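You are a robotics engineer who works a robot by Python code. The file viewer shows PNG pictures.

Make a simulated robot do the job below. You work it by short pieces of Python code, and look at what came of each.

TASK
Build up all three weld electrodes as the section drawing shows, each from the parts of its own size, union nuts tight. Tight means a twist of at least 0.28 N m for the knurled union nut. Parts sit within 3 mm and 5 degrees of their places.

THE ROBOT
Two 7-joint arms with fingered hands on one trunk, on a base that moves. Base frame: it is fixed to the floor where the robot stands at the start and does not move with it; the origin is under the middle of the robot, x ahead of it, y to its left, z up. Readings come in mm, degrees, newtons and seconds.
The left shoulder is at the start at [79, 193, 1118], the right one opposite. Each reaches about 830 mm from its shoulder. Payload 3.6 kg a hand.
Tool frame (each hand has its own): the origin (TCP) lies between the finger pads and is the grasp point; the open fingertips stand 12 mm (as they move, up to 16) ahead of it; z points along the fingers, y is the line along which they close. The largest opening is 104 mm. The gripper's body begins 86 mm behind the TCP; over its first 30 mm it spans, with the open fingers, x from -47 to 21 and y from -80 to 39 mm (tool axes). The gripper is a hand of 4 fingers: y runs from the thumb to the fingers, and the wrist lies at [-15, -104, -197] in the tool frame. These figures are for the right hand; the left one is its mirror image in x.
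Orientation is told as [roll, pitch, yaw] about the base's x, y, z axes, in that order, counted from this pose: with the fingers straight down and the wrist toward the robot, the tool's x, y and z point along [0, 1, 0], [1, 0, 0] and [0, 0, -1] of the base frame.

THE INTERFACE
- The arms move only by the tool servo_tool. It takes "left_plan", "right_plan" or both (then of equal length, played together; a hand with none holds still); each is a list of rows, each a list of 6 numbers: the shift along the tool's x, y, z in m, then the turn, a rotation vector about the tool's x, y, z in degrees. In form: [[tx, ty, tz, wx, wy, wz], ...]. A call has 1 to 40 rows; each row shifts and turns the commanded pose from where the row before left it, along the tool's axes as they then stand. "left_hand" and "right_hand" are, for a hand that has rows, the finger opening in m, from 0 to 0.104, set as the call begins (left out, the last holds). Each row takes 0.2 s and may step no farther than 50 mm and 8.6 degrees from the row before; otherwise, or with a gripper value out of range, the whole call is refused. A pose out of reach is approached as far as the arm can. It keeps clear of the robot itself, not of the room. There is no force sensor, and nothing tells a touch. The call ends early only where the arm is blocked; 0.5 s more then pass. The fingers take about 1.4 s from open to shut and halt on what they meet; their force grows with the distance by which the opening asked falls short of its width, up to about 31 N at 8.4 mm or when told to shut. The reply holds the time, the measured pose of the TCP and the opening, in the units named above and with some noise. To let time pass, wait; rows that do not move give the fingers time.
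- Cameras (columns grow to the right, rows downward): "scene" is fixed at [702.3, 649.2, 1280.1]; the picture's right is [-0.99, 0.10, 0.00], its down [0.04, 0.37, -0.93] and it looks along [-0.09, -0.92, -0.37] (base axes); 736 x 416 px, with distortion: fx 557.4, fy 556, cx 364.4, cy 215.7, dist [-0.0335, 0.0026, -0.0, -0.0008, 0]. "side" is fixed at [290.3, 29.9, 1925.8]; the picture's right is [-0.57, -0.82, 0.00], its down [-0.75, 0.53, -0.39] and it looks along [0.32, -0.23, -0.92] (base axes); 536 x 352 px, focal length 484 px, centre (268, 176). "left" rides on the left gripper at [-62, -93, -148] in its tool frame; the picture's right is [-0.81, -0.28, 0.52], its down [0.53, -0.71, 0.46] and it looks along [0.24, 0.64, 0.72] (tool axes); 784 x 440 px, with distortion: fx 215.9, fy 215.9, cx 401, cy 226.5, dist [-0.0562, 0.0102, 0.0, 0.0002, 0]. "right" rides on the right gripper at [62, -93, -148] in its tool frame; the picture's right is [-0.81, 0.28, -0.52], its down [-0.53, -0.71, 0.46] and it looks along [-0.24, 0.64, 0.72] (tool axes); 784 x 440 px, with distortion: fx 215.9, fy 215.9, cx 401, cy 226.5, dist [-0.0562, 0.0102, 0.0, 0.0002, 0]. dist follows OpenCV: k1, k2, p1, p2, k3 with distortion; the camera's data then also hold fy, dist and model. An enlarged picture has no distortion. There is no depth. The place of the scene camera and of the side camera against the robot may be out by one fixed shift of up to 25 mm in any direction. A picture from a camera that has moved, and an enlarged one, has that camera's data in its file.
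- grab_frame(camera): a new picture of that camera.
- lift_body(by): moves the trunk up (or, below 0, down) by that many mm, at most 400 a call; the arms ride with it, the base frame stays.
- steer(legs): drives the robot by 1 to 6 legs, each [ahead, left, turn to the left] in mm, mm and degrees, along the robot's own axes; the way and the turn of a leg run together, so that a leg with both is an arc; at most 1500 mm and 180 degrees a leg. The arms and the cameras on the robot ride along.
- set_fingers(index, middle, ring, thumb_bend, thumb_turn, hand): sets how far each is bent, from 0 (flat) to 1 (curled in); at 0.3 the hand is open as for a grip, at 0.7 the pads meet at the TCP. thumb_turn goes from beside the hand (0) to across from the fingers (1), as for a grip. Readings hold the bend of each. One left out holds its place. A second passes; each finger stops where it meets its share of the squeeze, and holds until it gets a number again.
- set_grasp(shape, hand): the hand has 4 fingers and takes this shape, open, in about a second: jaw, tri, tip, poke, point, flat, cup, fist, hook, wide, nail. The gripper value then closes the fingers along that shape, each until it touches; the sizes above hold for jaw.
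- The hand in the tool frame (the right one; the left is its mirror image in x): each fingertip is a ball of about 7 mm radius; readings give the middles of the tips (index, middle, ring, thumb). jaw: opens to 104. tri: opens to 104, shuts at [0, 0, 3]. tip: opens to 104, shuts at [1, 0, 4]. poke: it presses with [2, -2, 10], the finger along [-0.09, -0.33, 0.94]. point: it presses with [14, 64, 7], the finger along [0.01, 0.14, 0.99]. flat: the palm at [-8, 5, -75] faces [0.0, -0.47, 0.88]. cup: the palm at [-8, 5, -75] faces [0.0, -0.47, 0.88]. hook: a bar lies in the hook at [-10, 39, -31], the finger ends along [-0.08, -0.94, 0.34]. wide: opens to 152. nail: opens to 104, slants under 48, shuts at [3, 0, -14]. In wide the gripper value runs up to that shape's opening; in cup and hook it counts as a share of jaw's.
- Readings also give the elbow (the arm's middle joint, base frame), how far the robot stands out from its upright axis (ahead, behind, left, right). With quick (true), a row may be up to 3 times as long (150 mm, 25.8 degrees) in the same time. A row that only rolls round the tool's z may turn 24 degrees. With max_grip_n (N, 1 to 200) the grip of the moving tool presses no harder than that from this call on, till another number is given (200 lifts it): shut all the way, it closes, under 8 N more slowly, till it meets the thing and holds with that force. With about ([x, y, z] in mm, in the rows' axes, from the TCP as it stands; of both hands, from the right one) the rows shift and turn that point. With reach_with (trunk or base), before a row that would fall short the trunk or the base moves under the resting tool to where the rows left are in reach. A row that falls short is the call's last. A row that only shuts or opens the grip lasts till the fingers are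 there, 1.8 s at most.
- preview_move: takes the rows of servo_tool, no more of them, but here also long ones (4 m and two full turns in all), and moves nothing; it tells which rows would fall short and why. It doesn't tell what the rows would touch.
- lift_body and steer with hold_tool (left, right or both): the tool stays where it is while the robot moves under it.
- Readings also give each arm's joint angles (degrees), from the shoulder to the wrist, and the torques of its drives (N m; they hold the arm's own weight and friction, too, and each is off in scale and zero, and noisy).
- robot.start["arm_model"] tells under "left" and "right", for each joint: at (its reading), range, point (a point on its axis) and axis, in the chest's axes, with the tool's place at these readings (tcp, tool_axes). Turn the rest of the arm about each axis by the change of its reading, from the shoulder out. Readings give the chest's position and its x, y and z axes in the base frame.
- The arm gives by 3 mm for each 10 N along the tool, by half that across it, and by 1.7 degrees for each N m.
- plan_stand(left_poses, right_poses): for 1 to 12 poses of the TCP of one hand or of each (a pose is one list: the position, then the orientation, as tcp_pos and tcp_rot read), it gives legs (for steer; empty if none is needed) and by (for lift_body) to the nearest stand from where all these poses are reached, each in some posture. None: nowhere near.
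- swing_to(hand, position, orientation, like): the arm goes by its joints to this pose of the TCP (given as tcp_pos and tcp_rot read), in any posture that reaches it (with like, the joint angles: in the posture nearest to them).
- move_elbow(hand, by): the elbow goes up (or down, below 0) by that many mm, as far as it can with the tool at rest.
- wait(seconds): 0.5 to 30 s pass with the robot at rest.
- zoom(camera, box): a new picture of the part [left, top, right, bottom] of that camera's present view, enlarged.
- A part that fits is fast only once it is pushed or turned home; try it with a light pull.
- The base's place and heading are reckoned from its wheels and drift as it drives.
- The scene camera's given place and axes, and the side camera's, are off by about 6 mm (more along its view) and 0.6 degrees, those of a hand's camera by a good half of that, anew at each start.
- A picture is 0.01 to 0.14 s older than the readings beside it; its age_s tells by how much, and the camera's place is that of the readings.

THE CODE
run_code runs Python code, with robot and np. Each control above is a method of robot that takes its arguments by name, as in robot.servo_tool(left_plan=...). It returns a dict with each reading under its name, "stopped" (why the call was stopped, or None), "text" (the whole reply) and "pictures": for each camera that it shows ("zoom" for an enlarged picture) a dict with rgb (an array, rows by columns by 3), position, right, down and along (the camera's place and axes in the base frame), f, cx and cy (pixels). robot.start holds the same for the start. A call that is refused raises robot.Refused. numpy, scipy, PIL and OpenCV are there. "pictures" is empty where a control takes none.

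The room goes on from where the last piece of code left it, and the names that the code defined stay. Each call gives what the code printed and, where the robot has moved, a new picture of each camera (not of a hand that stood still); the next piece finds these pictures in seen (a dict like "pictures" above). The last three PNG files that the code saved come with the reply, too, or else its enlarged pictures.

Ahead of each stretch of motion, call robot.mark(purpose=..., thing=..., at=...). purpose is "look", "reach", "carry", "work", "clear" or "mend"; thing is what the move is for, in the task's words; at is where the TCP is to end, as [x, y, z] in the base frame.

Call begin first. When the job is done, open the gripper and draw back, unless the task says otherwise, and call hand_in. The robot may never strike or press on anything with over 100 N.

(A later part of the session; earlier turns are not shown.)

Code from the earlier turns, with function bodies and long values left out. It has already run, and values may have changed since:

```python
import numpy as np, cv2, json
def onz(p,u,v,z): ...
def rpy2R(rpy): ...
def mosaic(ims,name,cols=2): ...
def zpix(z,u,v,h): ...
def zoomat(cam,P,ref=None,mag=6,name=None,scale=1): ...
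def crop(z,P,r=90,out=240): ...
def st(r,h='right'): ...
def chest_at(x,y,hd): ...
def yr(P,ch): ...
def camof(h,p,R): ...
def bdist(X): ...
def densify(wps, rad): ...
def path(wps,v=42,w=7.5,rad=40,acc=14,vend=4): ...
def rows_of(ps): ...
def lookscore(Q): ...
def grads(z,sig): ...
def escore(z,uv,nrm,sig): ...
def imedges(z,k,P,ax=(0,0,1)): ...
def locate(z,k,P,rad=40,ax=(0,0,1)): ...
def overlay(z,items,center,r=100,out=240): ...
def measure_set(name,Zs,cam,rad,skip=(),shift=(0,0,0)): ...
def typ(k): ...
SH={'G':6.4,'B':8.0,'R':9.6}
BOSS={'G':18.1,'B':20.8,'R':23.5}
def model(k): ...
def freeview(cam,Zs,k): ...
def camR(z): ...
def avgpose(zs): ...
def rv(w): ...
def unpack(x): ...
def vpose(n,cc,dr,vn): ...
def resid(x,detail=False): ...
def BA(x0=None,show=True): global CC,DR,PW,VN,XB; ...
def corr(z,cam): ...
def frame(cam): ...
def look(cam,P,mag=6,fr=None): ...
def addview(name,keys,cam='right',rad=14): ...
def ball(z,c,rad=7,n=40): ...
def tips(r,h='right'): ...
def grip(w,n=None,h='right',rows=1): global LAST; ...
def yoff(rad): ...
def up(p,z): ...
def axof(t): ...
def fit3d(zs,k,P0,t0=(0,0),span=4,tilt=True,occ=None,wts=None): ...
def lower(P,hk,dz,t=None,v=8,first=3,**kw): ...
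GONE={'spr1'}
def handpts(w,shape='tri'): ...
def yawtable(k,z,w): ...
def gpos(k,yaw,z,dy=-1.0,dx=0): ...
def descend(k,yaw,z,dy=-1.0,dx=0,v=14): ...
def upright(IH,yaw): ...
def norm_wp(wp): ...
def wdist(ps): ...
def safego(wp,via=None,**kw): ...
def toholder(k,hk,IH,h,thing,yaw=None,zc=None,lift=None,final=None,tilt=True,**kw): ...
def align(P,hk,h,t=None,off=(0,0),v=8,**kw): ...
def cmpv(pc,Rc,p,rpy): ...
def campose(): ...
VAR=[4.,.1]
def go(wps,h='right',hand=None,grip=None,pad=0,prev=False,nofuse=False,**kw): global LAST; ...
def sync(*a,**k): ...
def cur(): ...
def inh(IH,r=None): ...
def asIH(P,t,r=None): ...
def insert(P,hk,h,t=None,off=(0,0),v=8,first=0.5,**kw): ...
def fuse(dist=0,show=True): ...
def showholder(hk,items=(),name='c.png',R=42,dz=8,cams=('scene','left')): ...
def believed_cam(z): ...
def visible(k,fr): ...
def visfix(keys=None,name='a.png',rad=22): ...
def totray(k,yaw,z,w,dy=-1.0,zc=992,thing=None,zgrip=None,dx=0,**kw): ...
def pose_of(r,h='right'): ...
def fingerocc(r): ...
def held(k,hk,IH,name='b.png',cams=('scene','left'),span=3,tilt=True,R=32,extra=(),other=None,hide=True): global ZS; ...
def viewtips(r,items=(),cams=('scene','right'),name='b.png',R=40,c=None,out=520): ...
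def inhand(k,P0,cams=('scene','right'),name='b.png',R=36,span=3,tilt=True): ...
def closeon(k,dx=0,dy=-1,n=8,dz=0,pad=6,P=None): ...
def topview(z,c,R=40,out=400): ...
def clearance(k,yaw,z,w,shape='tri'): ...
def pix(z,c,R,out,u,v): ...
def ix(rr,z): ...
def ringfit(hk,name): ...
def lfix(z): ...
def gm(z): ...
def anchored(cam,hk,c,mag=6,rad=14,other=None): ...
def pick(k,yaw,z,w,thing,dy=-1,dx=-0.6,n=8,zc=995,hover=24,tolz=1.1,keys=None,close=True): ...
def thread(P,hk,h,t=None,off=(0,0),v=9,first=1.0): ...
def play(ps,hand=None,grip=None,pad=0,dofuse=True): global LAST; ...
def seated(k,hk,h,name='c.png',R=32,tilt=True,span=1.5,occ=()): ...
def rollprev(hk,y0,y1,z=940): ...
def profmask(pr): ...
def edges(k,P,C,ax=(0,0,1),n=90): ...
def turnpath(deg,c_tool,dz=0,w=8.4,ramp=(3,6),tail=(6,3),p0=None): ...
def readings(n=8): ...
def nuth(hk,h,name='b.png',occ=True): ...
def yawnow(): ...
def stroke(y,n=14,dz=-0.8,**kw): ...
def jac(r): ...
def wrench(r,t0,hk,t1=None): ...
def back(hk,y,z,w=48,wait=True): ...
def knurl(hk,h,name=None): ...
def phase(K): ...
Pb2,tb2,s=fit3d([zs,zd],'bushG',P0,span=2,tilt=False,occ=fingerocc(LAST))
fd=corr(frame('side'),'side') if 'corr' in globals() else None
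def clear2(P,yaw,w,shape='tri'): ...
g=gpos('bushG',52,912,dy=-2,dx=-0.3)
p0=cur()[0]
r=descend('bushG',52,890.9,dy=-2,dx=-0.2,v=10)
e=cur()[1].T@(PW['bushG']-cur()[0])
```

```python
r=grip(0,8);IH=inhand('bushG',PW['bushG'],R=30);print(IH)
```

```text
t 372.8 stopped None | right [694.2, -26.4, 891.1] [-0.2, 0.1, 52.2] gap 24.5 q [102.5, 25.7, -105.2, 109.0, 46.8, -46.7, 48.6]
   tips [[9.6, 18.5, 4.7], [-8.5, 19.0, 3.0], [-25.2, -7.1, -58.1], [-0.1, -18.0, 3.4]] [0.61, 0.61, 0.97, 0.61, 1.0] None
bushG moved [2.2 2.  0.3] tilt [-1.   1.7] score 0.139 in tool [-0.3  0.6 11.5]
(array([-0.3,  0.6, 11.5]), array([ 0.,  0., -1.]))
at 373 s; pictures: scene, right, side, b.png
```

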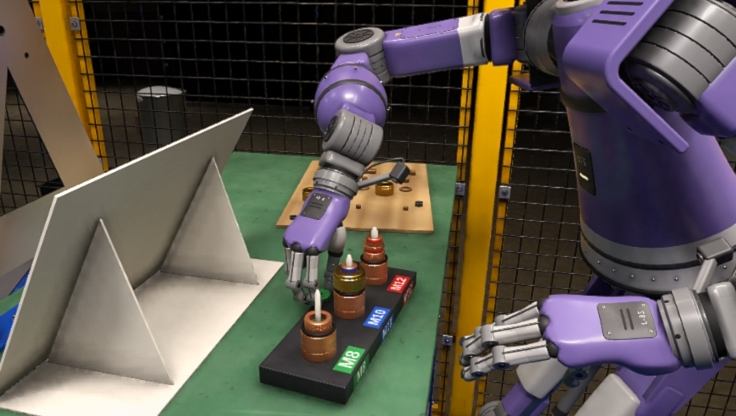

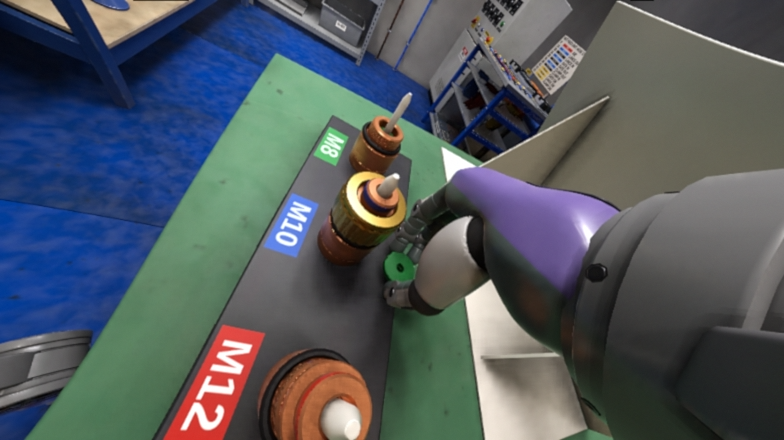

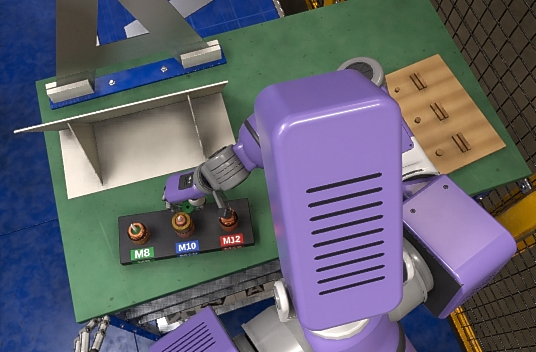

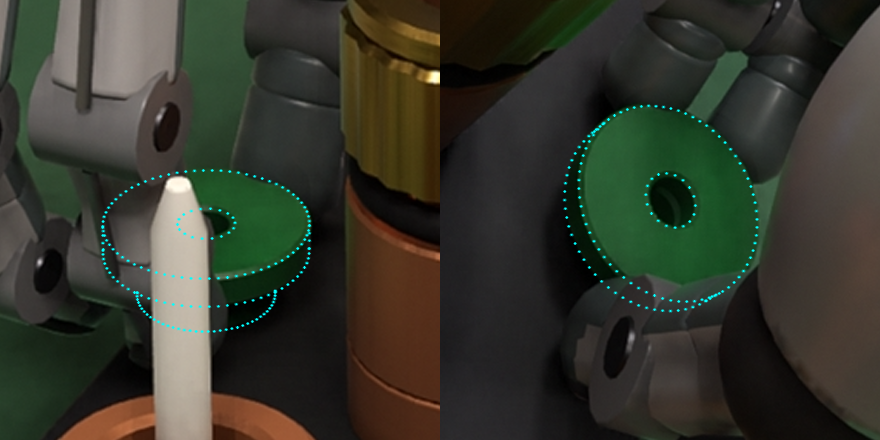

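```python
IH=(np.array([-0.3,0.6,11.6]),np.array([0,0,-1.]));GONE.add('bushG')
R=rpy2R([0,0,25]);g=PW['M8']+[0,0,43]-R@IH[0];p0,R0_=cur()
robot.mark(purpose='carry',thing='green bush',at=up(g,939).round().tolist())
r=safego([(up(p0,994),R0_),(up(g,994),R),(g,R)],rad=[30,9],v=26,acc=7)
P,t=held('bushG','M8',IH,span=4,extra=[('pinG',PW['M8']+[0,0,-14])])
```

```text
12 rows t 375.7 stopped None | right [700.2, 95.7, 982.9] [0.1, 0.0, 25.5] gap 22.2 q [111.3, -0.6, -97.5, 96.7, 51.4, -73.5, 80.1]
   read-cmd [ 1.6  0.5 -0.7] cam-cmd [ 0.9  0.9 -0.5] rot [0.09, -0.0, 0.37]
bushG rel holder [0.48, 1.6, 43.98] tilt [0.1 1.2] score 0.171 in tool [ 0.9  0.7 10.2] ['', ([-0.9, -0.1], 0.97)]
at 376 s; pictures: scene, right, side, b.png
```

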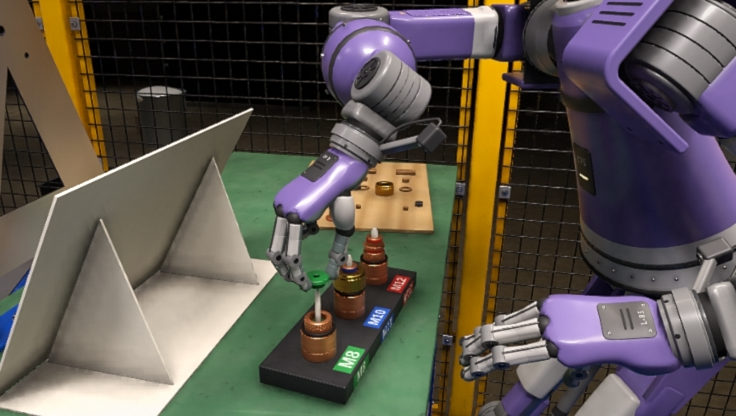

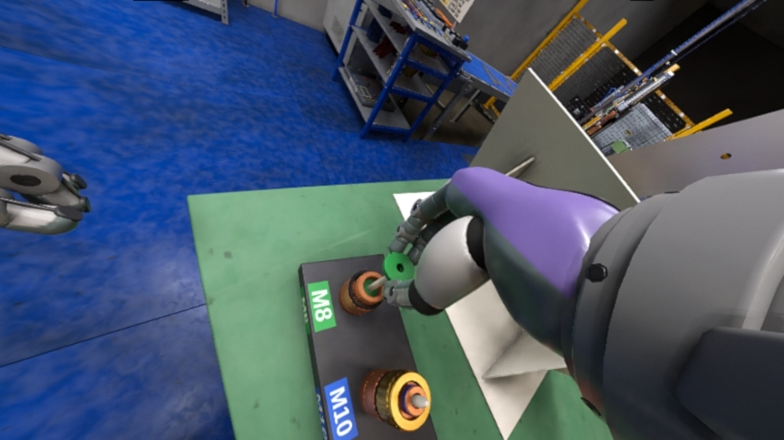

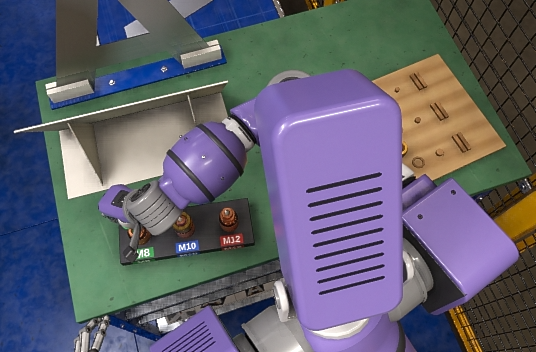

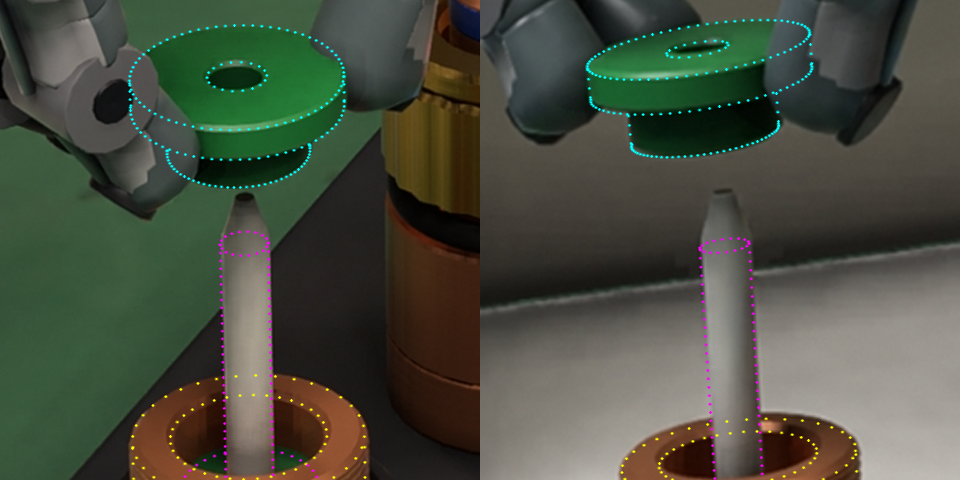

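```python
IH=asIH(P,[0,0]);r=thread(P,'M8',2.8)
P,t=held('bushG','M8',IH)
```

```text
8 rows t 377.6 stopped None | right [699.1, 93.4, 942.9] [0.0, 0.0, 25.0] gap 22.2 q [107.7, -1.0, -101.3, 95.6, 46.7, -71.1, 82.7]
   read-cmd [ 0.2 -0.6  0.9] cam-cmd [-0.9 -0.3  1. ] rot [-0.01, 0.02, -0.2]
bushG rel holder [-0.51, -0.52, 3.13] tilt [-0.4  1.3] score 0.117 in tool [ 0.7  0.3 10.3] ['', ([-0.4, 0.2], 0.95)]
at 378 s; pictures: scene, right, side, b.png
```

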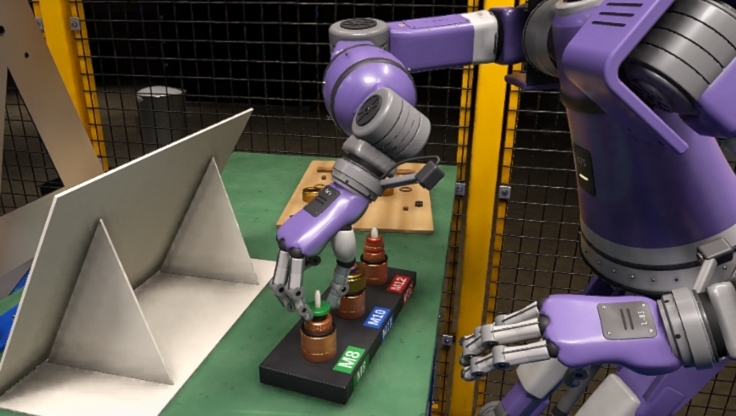

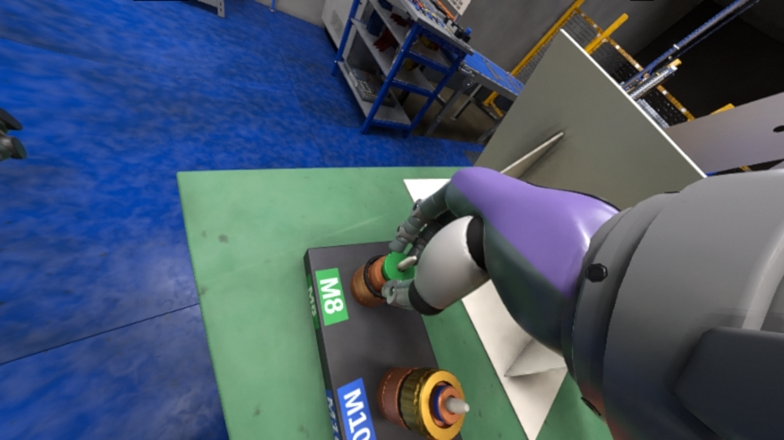

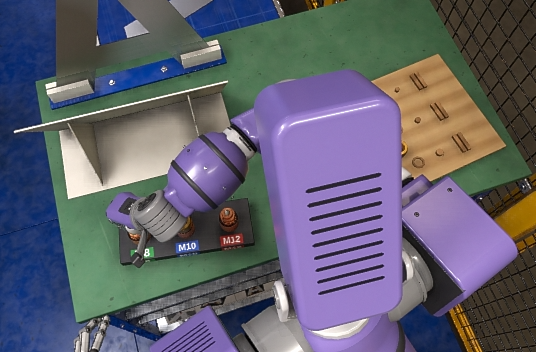

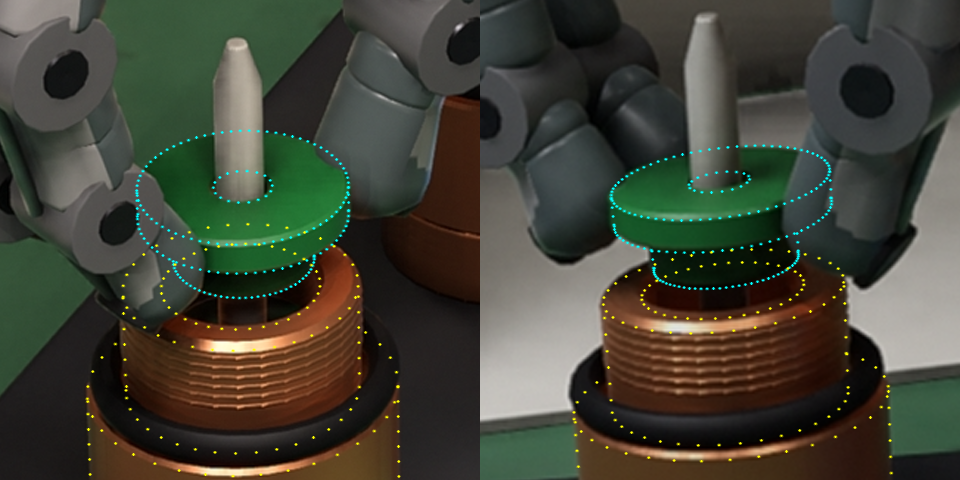

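```python
r=insert(P,'M8',-1.6,v=3,first=1.2)
P,t=held('bushG','M8',IH,name=None)
if abs(P[2]-929+1.6)<1.3 and np.linalg.norm((P-PW['M8'])[:2])<1.0:
    robot.mark(purpose='clear',thing='green bush',at=up(cur()[0],995).round().tolist())
    r=grip(36);seated('bushG','M8',-6.5)
```

```text
2 rows t 378.3 stopped None | right [699.2, 96.5, 938.1] [0.1, 0.0, 25.0] gap 22.2 q [107.2, -1.1, -101.6, 95.2, 46.2, -70.8, 82.7]
   read-cmd [-0.1  2.2  0.4] cam-cmd [-0.2  1.1  2.2] rot [0.03, 0.02, -0.17]
Traceback (most recent call last):
  File "code144", line 2, in <module>
    P,t=held('bushG','M8',IH,name=None)
        ~~~~^^^^^^^^^^^^^^^^^^^^^^^^^^^
  File "code46", line 17, in held
    mosaic(ims,name,len(ims))
    ~~~~~~^^^^^^^^^^^^^^^^^^^
  File "code7", line 6, in mosaic
    Image.fromarray(M).save(name)
    ~~~~~~~~~~~~~~~~~~~~~~~^^^^^^
ValueError: unknown file extension:
at 378 s; pictures: scene, right, side, 1169_zoom.png, 1170_zoom.png, 1171_zoom.png
```

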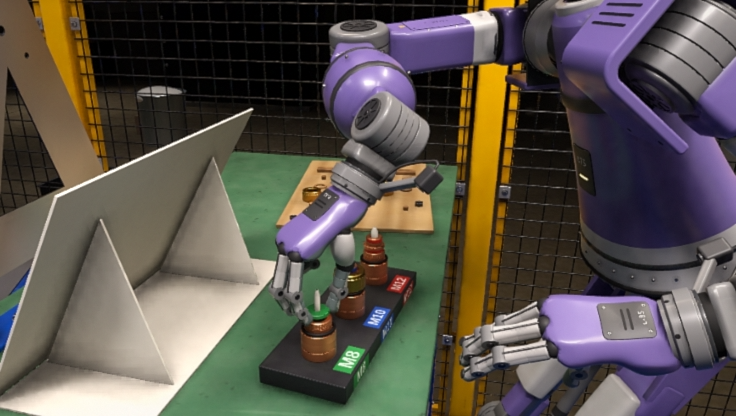

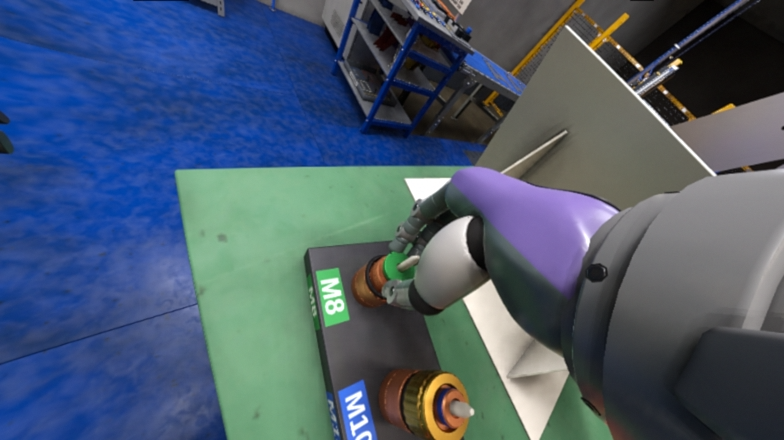

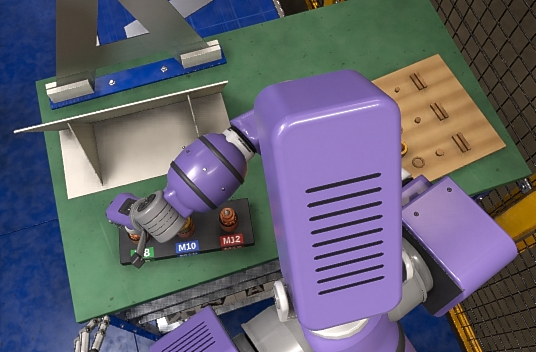

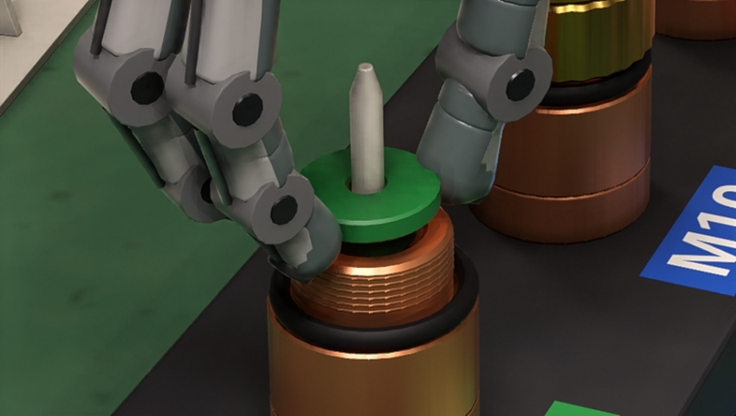

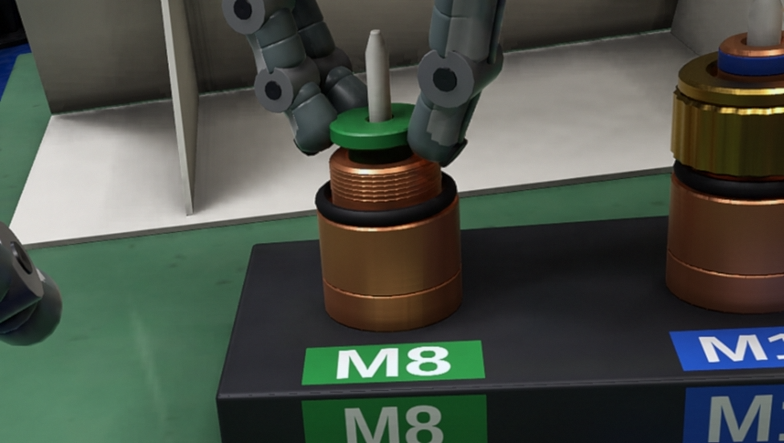

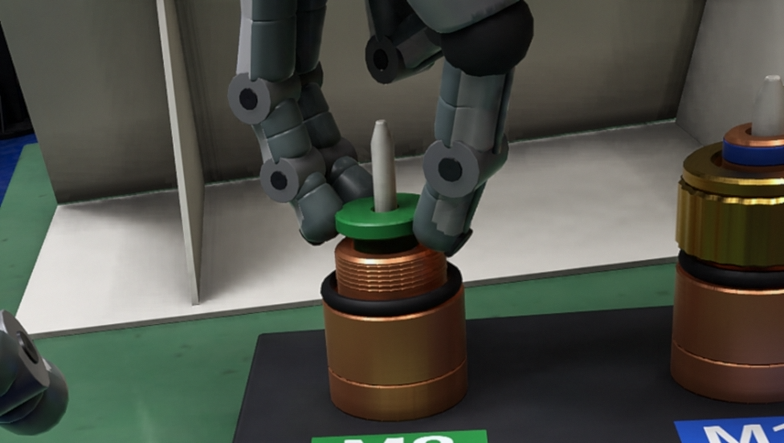

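```python
P,t=held('bushG','M8',IH)
if abs(P[2]-929+1.6)<1.3 and np.linalg.norm((P-PW['M8'])[:2])<1.0:
    robot.mark(purpose='clear',thing='green bush',at=up(cur()[0],995).round().tolist())
    r=grip(36);seated('bushG','M8',-6.5)
```

```text
bushG rel holder [0.54, 0.67, -0.81] tilt [-0.1  1.5] score 0.138 in tool [ 0.6  0.9 10. ] ['', ([-0.4, -0.2], 0.95)]
t 379.5 stopped None | right [699.4, 94.2, 937.4] [0.2, 0.0, 24.9] gap 34.6 q [107.1, -1.2, -101.6, 95.1, 46.1, -70.8, 82.7]
   tips [[9.4, 25.2, 4.3], [-9.0, 25.3, 4.6], [-25.1, -5.8, -58.4], [-0.4, -25.9, 2.5]] [0.56, 0.57, 0.97, 0.57, 1.0] None
bushG on M8 [0.16, 0.17, -6.08] tilt [-1.3  1.8] 0.15
at 380 s; pictures: scene, right, side, b.png, c.png
```

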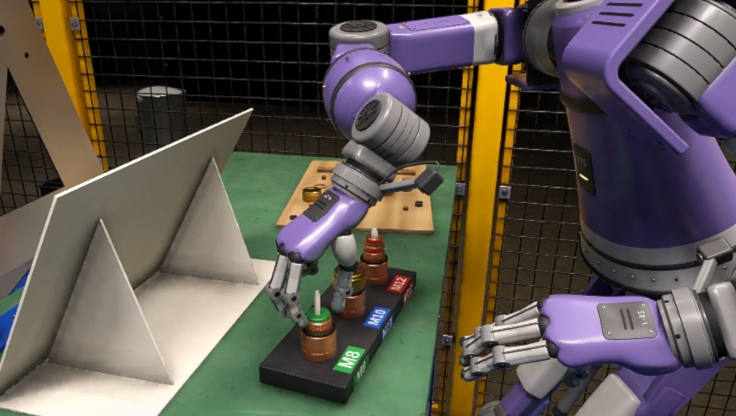

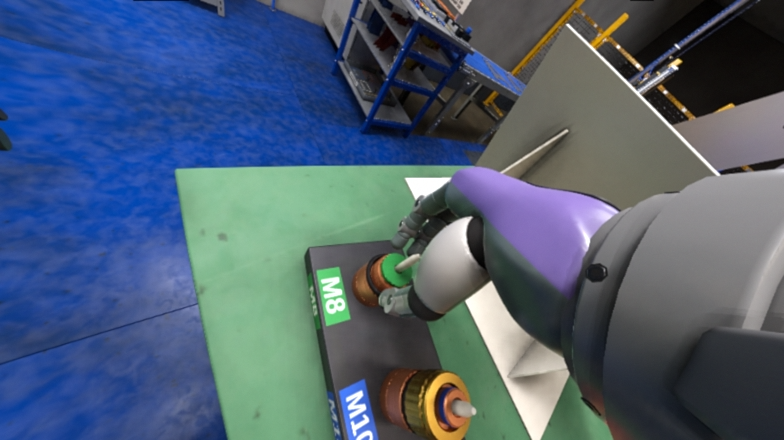

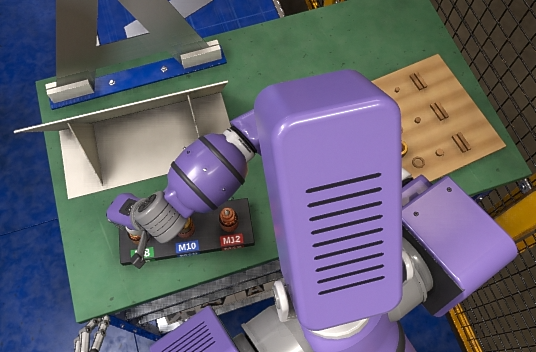

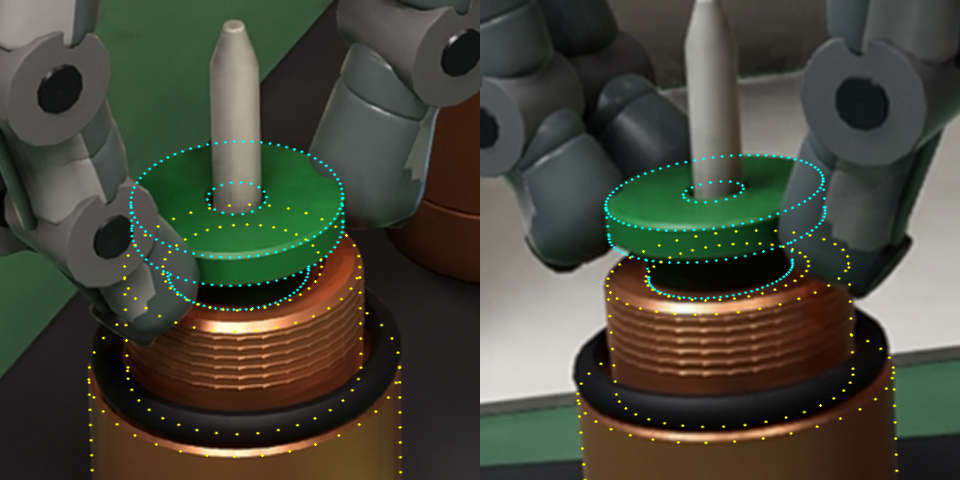

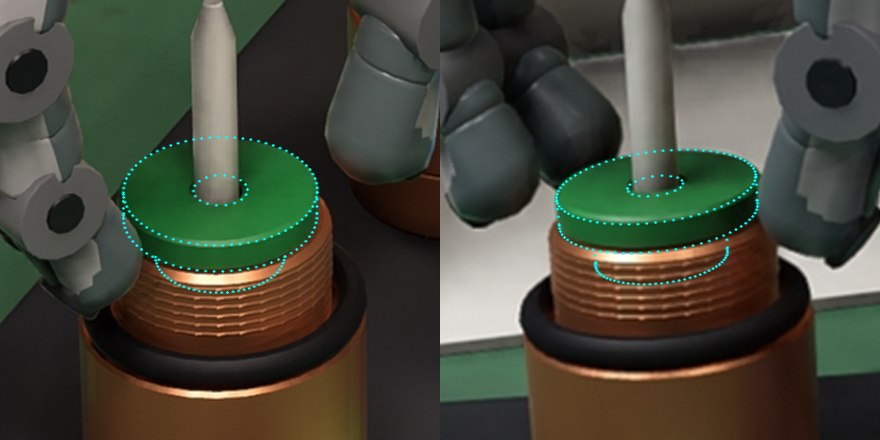

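```python
print(BOSS,SH)
pick('capG',25,875.6,36,'green copper face',dy=-1,dx=-0.2,keys=['capG','nutA','nutC'],close=False)
```

```text
{'G': 18.1, 'B': 20.8, 'R': 23.5} {'G': 6.4, 'B': 8.0, 'R': 9.6}
17 rows t 383.3 stopped None | right [657.2, -381.5, 898.0] [0.2, 0.0, 24.9] gap 35.1 q [104.7, 86.4, -110.8, 124.0, 54.8, -32.6, 28.6]
   read-cmd [-1.  -0.3 -1.6] cam-cmd [ 0.4 -0.3 -0.8] rot [0.14, 0.07, -0.12]
   visfix [ 0.3 -0.4 -0.4] [('capG', 0.2), ('nutA', 0.3)]
4 rows t 384.4 stopped None | right [658.9, -379.8, 875.9] [0.2, 0.0, 24.9] gap 35.1 q [101.6, 84.3, -111.7, 121.9, 49.5, -29.8, 32.9]
   read-cmd [0.7 1.4 0.7] cam-cmd [0.7 0.9 1. ] rot [0.16, -0.01, -0.14]
   visfix [0.7 0.5 0.6] [('capG', 0.3), ('nutA', 0.2)]
in tool [-0.6 -2.2 15.8] dz 0.4
NOT CLOSED
at 384 s; pictures: scene, right, side, b.png
```

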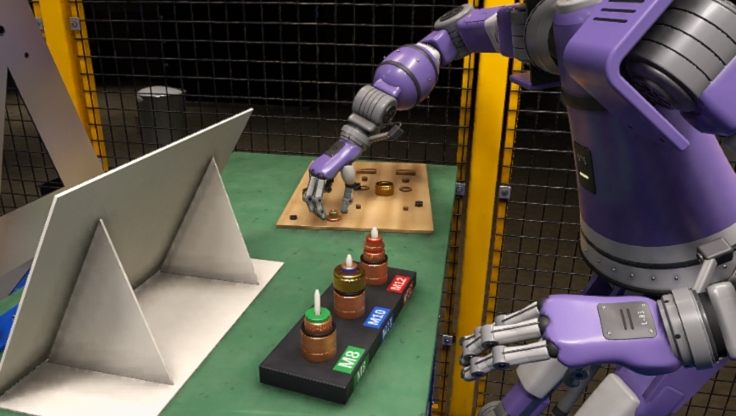

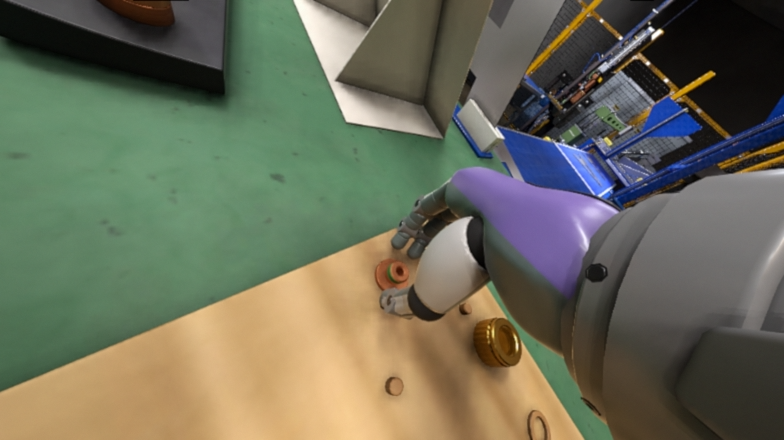

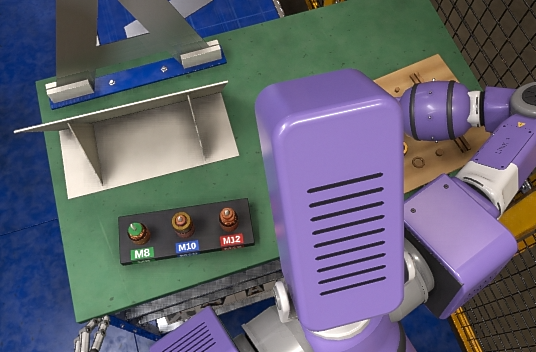

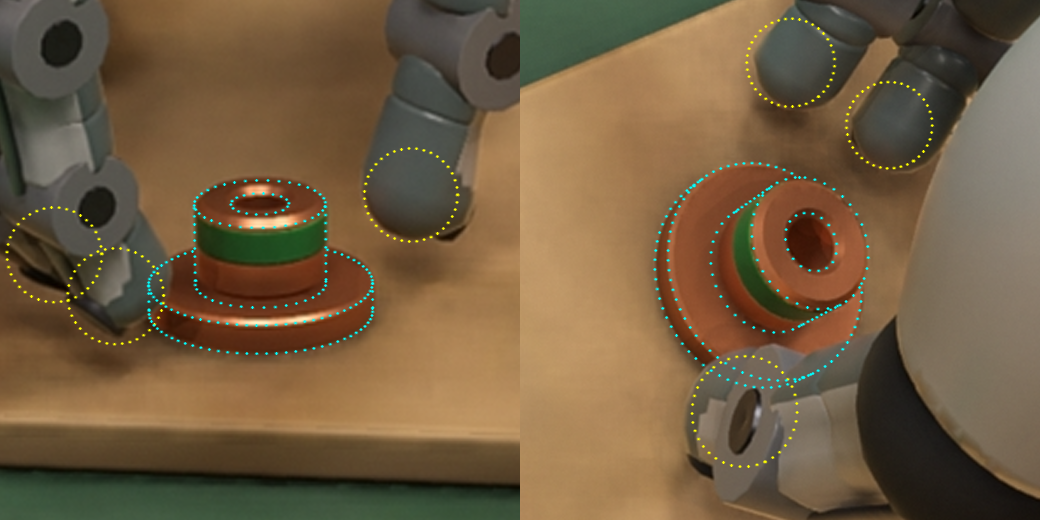

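```python
r=grip(0,8);IH=inhand('capG',PW['capG'],R=30);print(IH)
T=np.array(r['right_fingertips'])[[0,1,3]];print(np.linalg.norm(T[:,:2]-IH[0][:2],axis=1))
```

```text
t 386.3 stopped None | right [658.9, -380.1, 875.8] [0.2, 0.0, 24.9] gap 10.2 q [101.6, 84.3, -111.7, 121.9, 49.4, -29.8, 32.9]
   tips [[9.1, 12.6, 4.0], [-8.8, 11.8, 3.2], [-24.4, -6.7, -60.8], [0.2, -12.6, 2.6]] [0.66, 0.66, 0.99, 0.67, 1.0] None
capG moved [2.6 1.2 0. ] tilt [1.2 0.6] score 0.124 in tool [-0.6  0.7 15.8]
(array([-0.6,  0.7, 15.8]), array([ 0.,  0., -1.]))
[15.3 13.8 13.3]
at 386 s; pictures: scene, right, side, b.png
```

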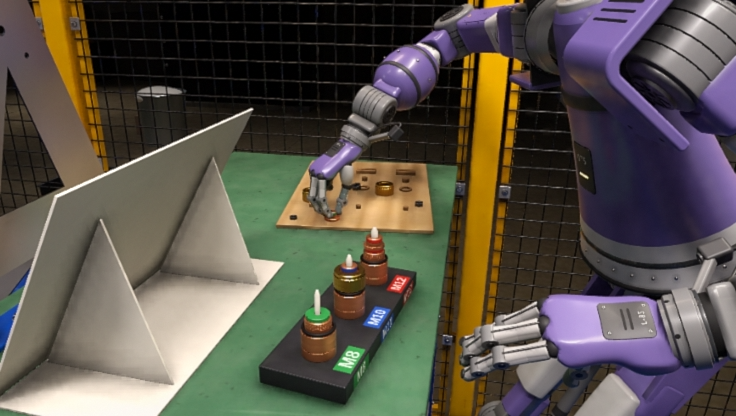

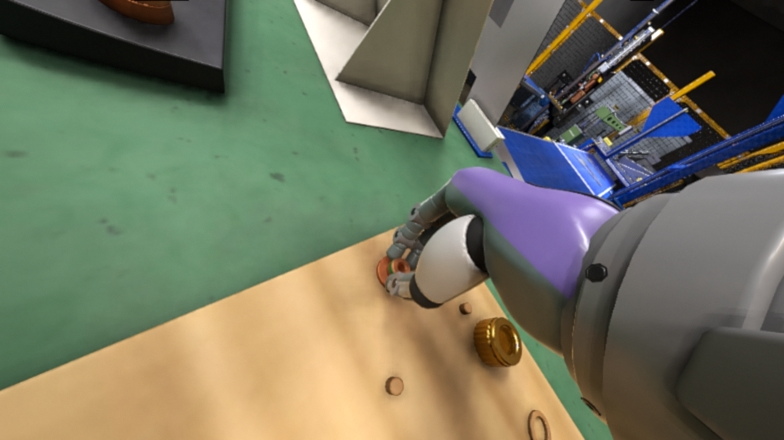

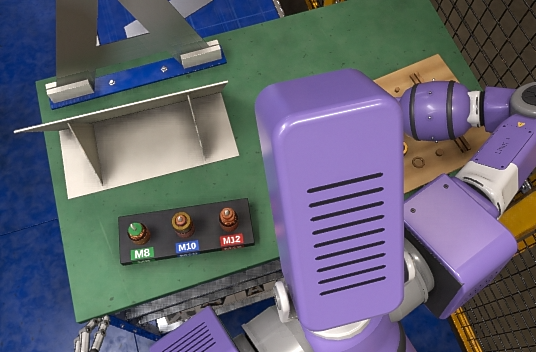

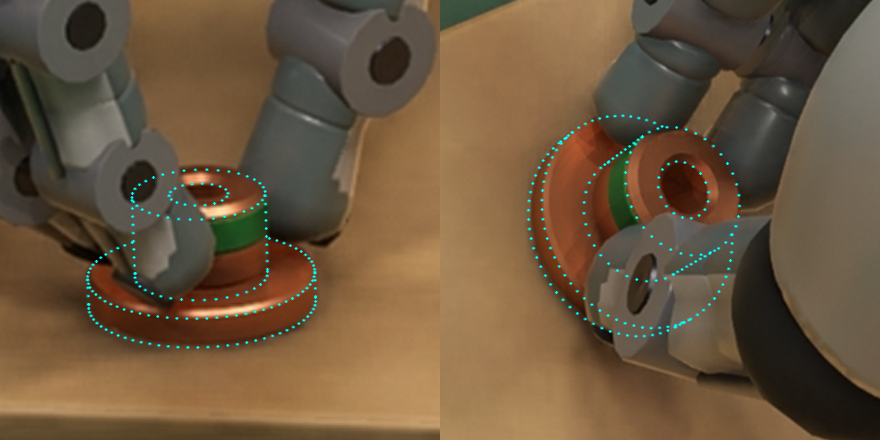

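```python
IH=(np.array([-0.3,0.7,15.8]),np.array([0,0,-1.]))
r=toholder('capG','M8',IH,44,'green copper face',yaw=25,zc=1004,lift=925,final=6,tilt=False,acc=10,v=38)
P,t=held('capG','M8',IH,span=4,extra=[('pinG',PW['M8']+[0,0,-14])])
```

```text
19 rows t 390.6 stopped None | right [697.8, 96.9, 987.5] [-0.1, 0.0, 25.4] gap 9.5 q [112.8, -0.7, -98.3, 97.5, 52.3, -73.3, 81.3]
   read-cmd [-0.7  1.8 -1.3] cam-cmd [-1.9  0.2 -1.6] rot [-0.09, -0.05, 0.35]
capG rel holder [-1.07, 0.74, 42.23] tilt [-0.2  1.2] score 0.141 in tool [-0.4  0.7 16.3] ['', ([-0.6, -0.9], 0.96)]
at 391 s; pictures: scene, right, side, b.png
```

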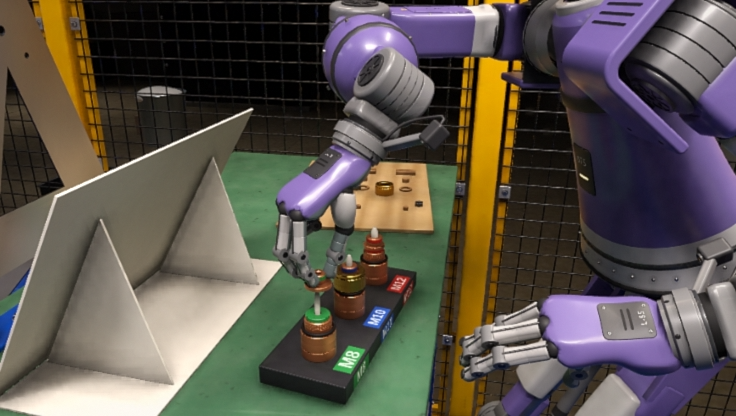

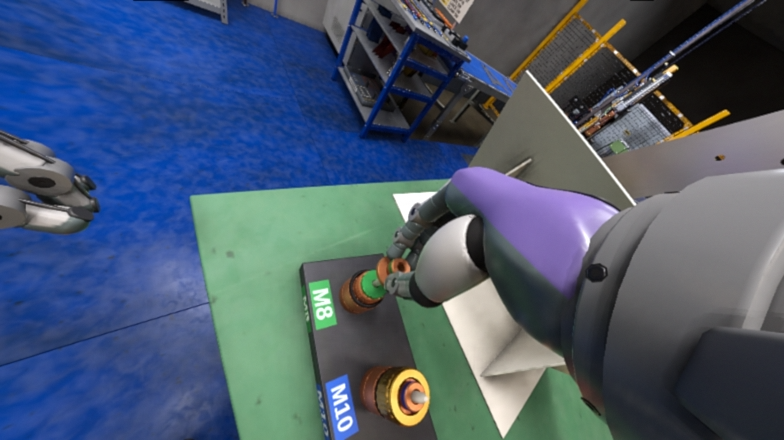

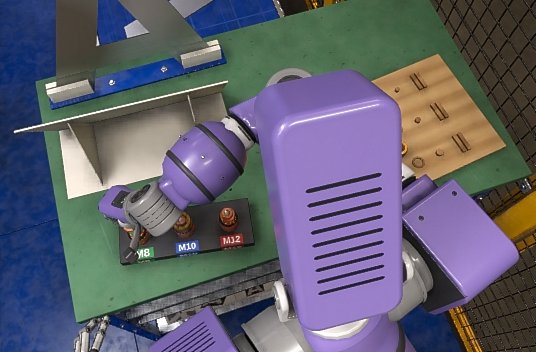

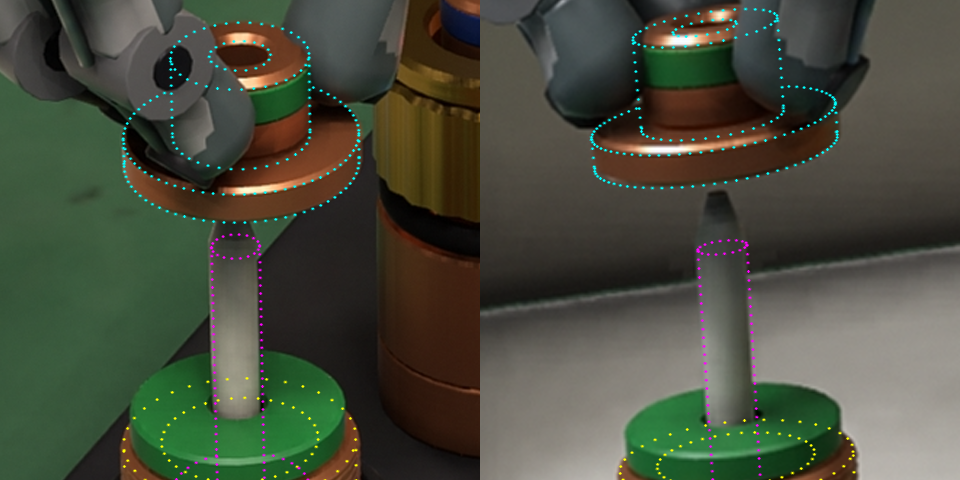

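```python
IH=asIH(P,[0,0]);r=thread(P,'M8',6.6)
P,t=held('capG','M8',IH)
```

```text
8 rows t 392.6 stopped None | right [697.6, 95.8, 952.5] [-0.1, 0.0, 25.4] gap 9.5 q [108.9, -1.0, -100.9, 96.2, 47.9, -71.4, 82.4]
   read-cmd [-0.8  0.6  0.6] cam-cmd [-1.7  0.1  0.9] rot [-0.04, -0.02, 0.12]
capG rel holder [-0.96, -0.14, 7.69] tilt [-0.1  1.4] score 0.153 in tool [-0.6  0.3 15.6] ['', ([-0.8, -0.0], 0.96)]
at 393 s; pictures: scene, right, side, b.png
```

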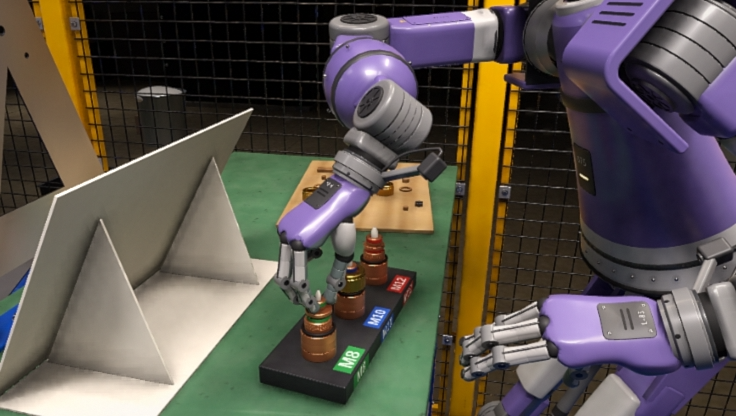

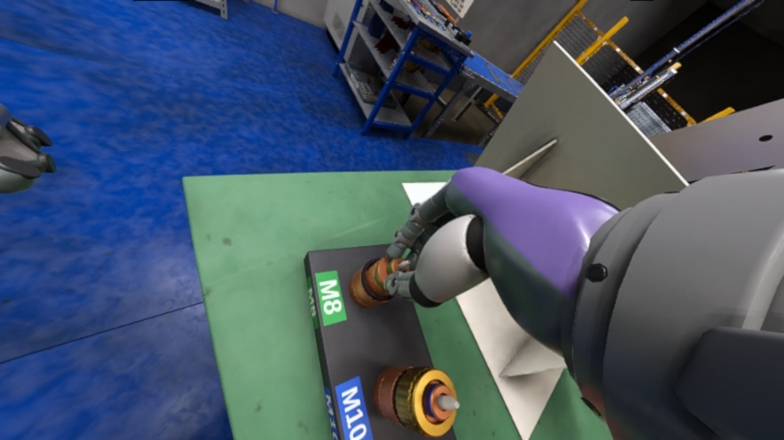

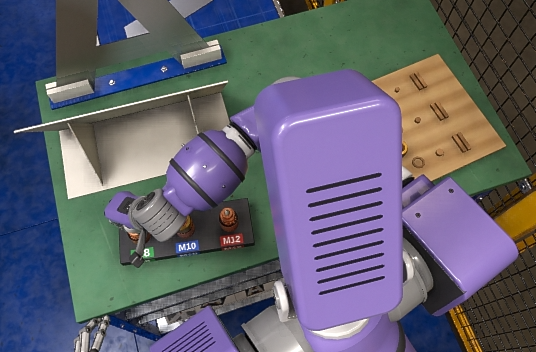

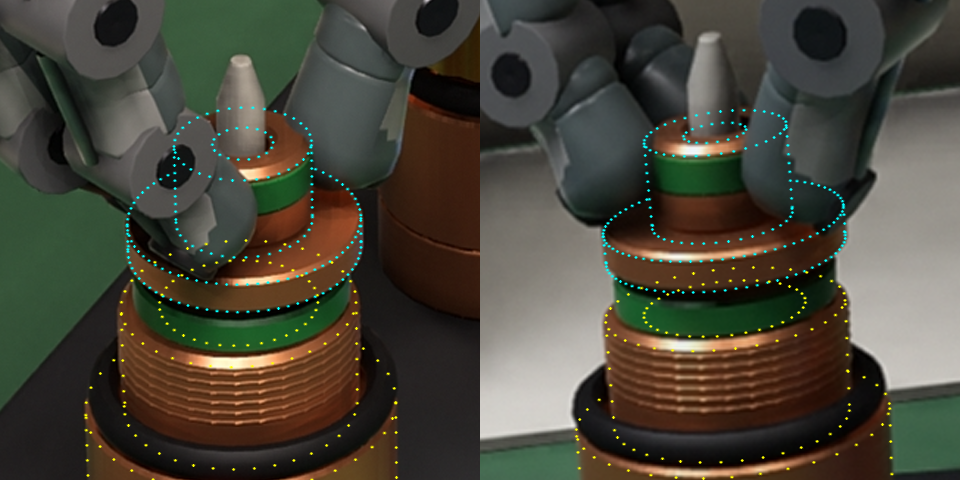

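```python
r=insert(P,'M8',5.6,off=(0.2,0),v=3,first=0.6)
P,t=held('capG','M8',IH)
if np.linalg.norm((P-PW['M8'])[:2])<0.8:
    robot.mark(purpose='clear',thing='green copper face',at=up(cur()[0],995).round().tolist())
    r=grip(36);seated('capG','M8',5.4)
```

```text
2 rows t 393.4 stopped None | right [697.7, 96.1, 950.0] [-0.1, 0.0, 25.4] gap 9.5 q [108.7, -1.0, -101.0, 95.9, 47.8, -71.2, 82.3]
   read-cmd [-1.2  0.6 -0.2] cam-cmd [-0.4 -1.2 -0.4] rot [0.03, 0.02, 0.02]
capG rel holder [0.4, -0.32, 6.37] tilt [-0.9  1.4] score 0.132 in tool [-1.   0.7 14.7] ['', ([-0.5, -0.0], 0.96)]
t 395.1 stopped None | right [697.5, 96.3, 950.2] [-0.1, 0.0, 25.5] gap 35.3 q [108.7, -1.0, -101.0, 96.0, 47.8, -71.2, 82.3]
   tips [[7.9, 25.6, 4.4], [-9.6, 24.7, 3.9], [-24.5, -6.9, -54.9], [0.4, -25.6, 3.3]] [0.56, 0.56, 0.95, 0.57, 1.0] None
capG on M8 [-0.18, -0.11, 5.57] tilt [-0.6  1.2] 0.16
at 395 s; pictures: scene, right, side, b.png, c.png
```

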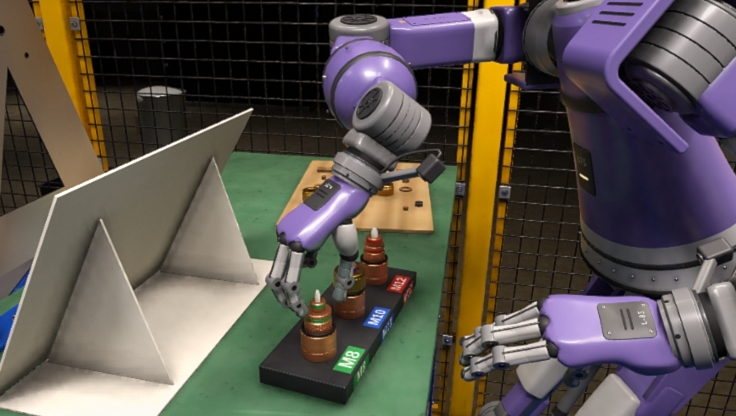

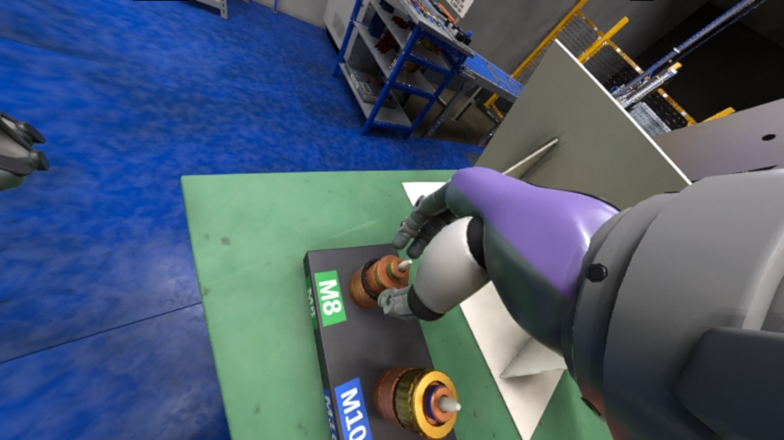

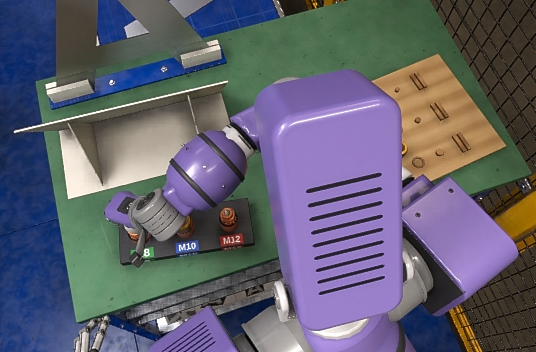

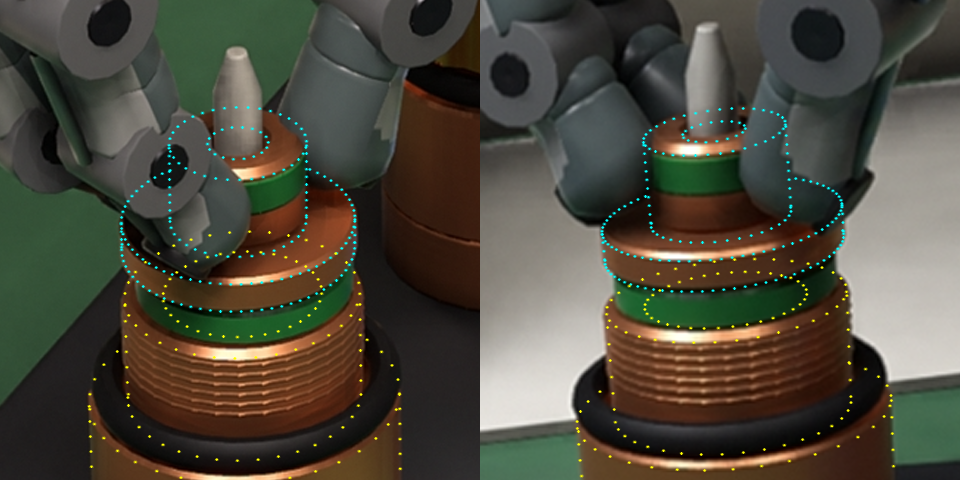

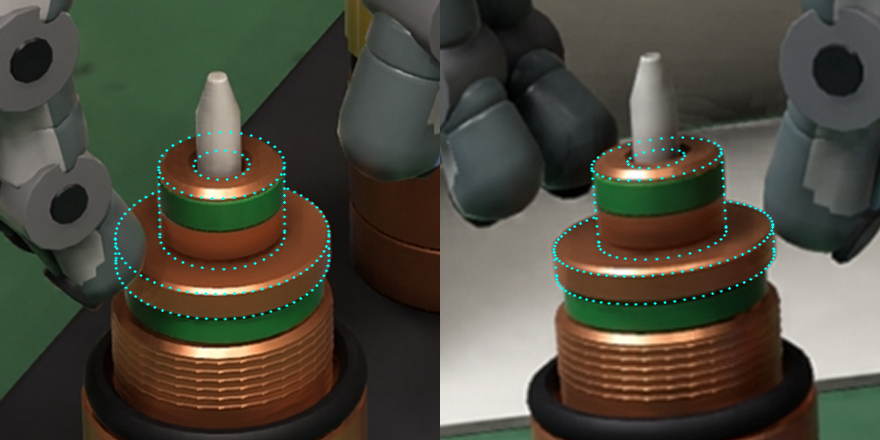

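```python
IH=pick('nutC',75,875.0,54,'union nut for M8',dy=-1.5,dx=-0.2,n=14,hover=32,tolz=1.8,keys=['nutC','nutA']);print(IH)
```

```text
20 rows t 399.5 stopped None | right [531.7, -525.2, 906.4] [0.0, 0.1, 74.7] gap 52.1 q [120.7, 106.4, -118.3, 101.8, 122.9, -67.1, -92.4]
   read-cmd [-2.3  0.4 -0.6] cam-cmd [-2.7 -0.7 -0.3] rot [-0.1, -0.02, -0.31]
   visfix [-1.3 -0.7 -0.9] [('nutC', 0.2)]
4 rows t 400.7 stopped None | right [535.4, -526.3, 875.8] [0.0, 0.1, 75.2] gap 52.1 q [119.4, 102.7, -123.7, 98.5, 125.7, -61.7, -97.3]
   read-cmd [ 1.4 -0.7  1.2] cam-cmd [ 1.2 -0.9  1.6] rot [-0.08, 0.02, 0.19]
   visfix [ 0.2 -0.4 -0.1] [('nutC', 0.1)]
in tool [ 0.5 -1.  14.8] dz -0.1
t 402.2 stopped None | right [535.2, -526.3, 875.8] [0.0, 0.1, 75.2] gap 34.5 q [119.4, 102.8, -123.7, 98.5, 125.7, -61.7, -97.3]
   tips [[9.4, 24.8, 3.8], [-8.2, 25.0, 4.0], [-25.3, -6.7, -59.2], [-0.7, -26.5, 3.0]] [0.56, 0.57, 0.98, 0.56, 1.0] None
nutC moved [0.3 0.2 0.7] tilt [0.1 0.9] score 0.099 in tool [ 0.3 -0.7 14.1]
(array([ 0.3, -0.7, 14.1]), array([ 0.,  0., -1.]))
at 402 s; pictures: scene, right, side, b.png
```

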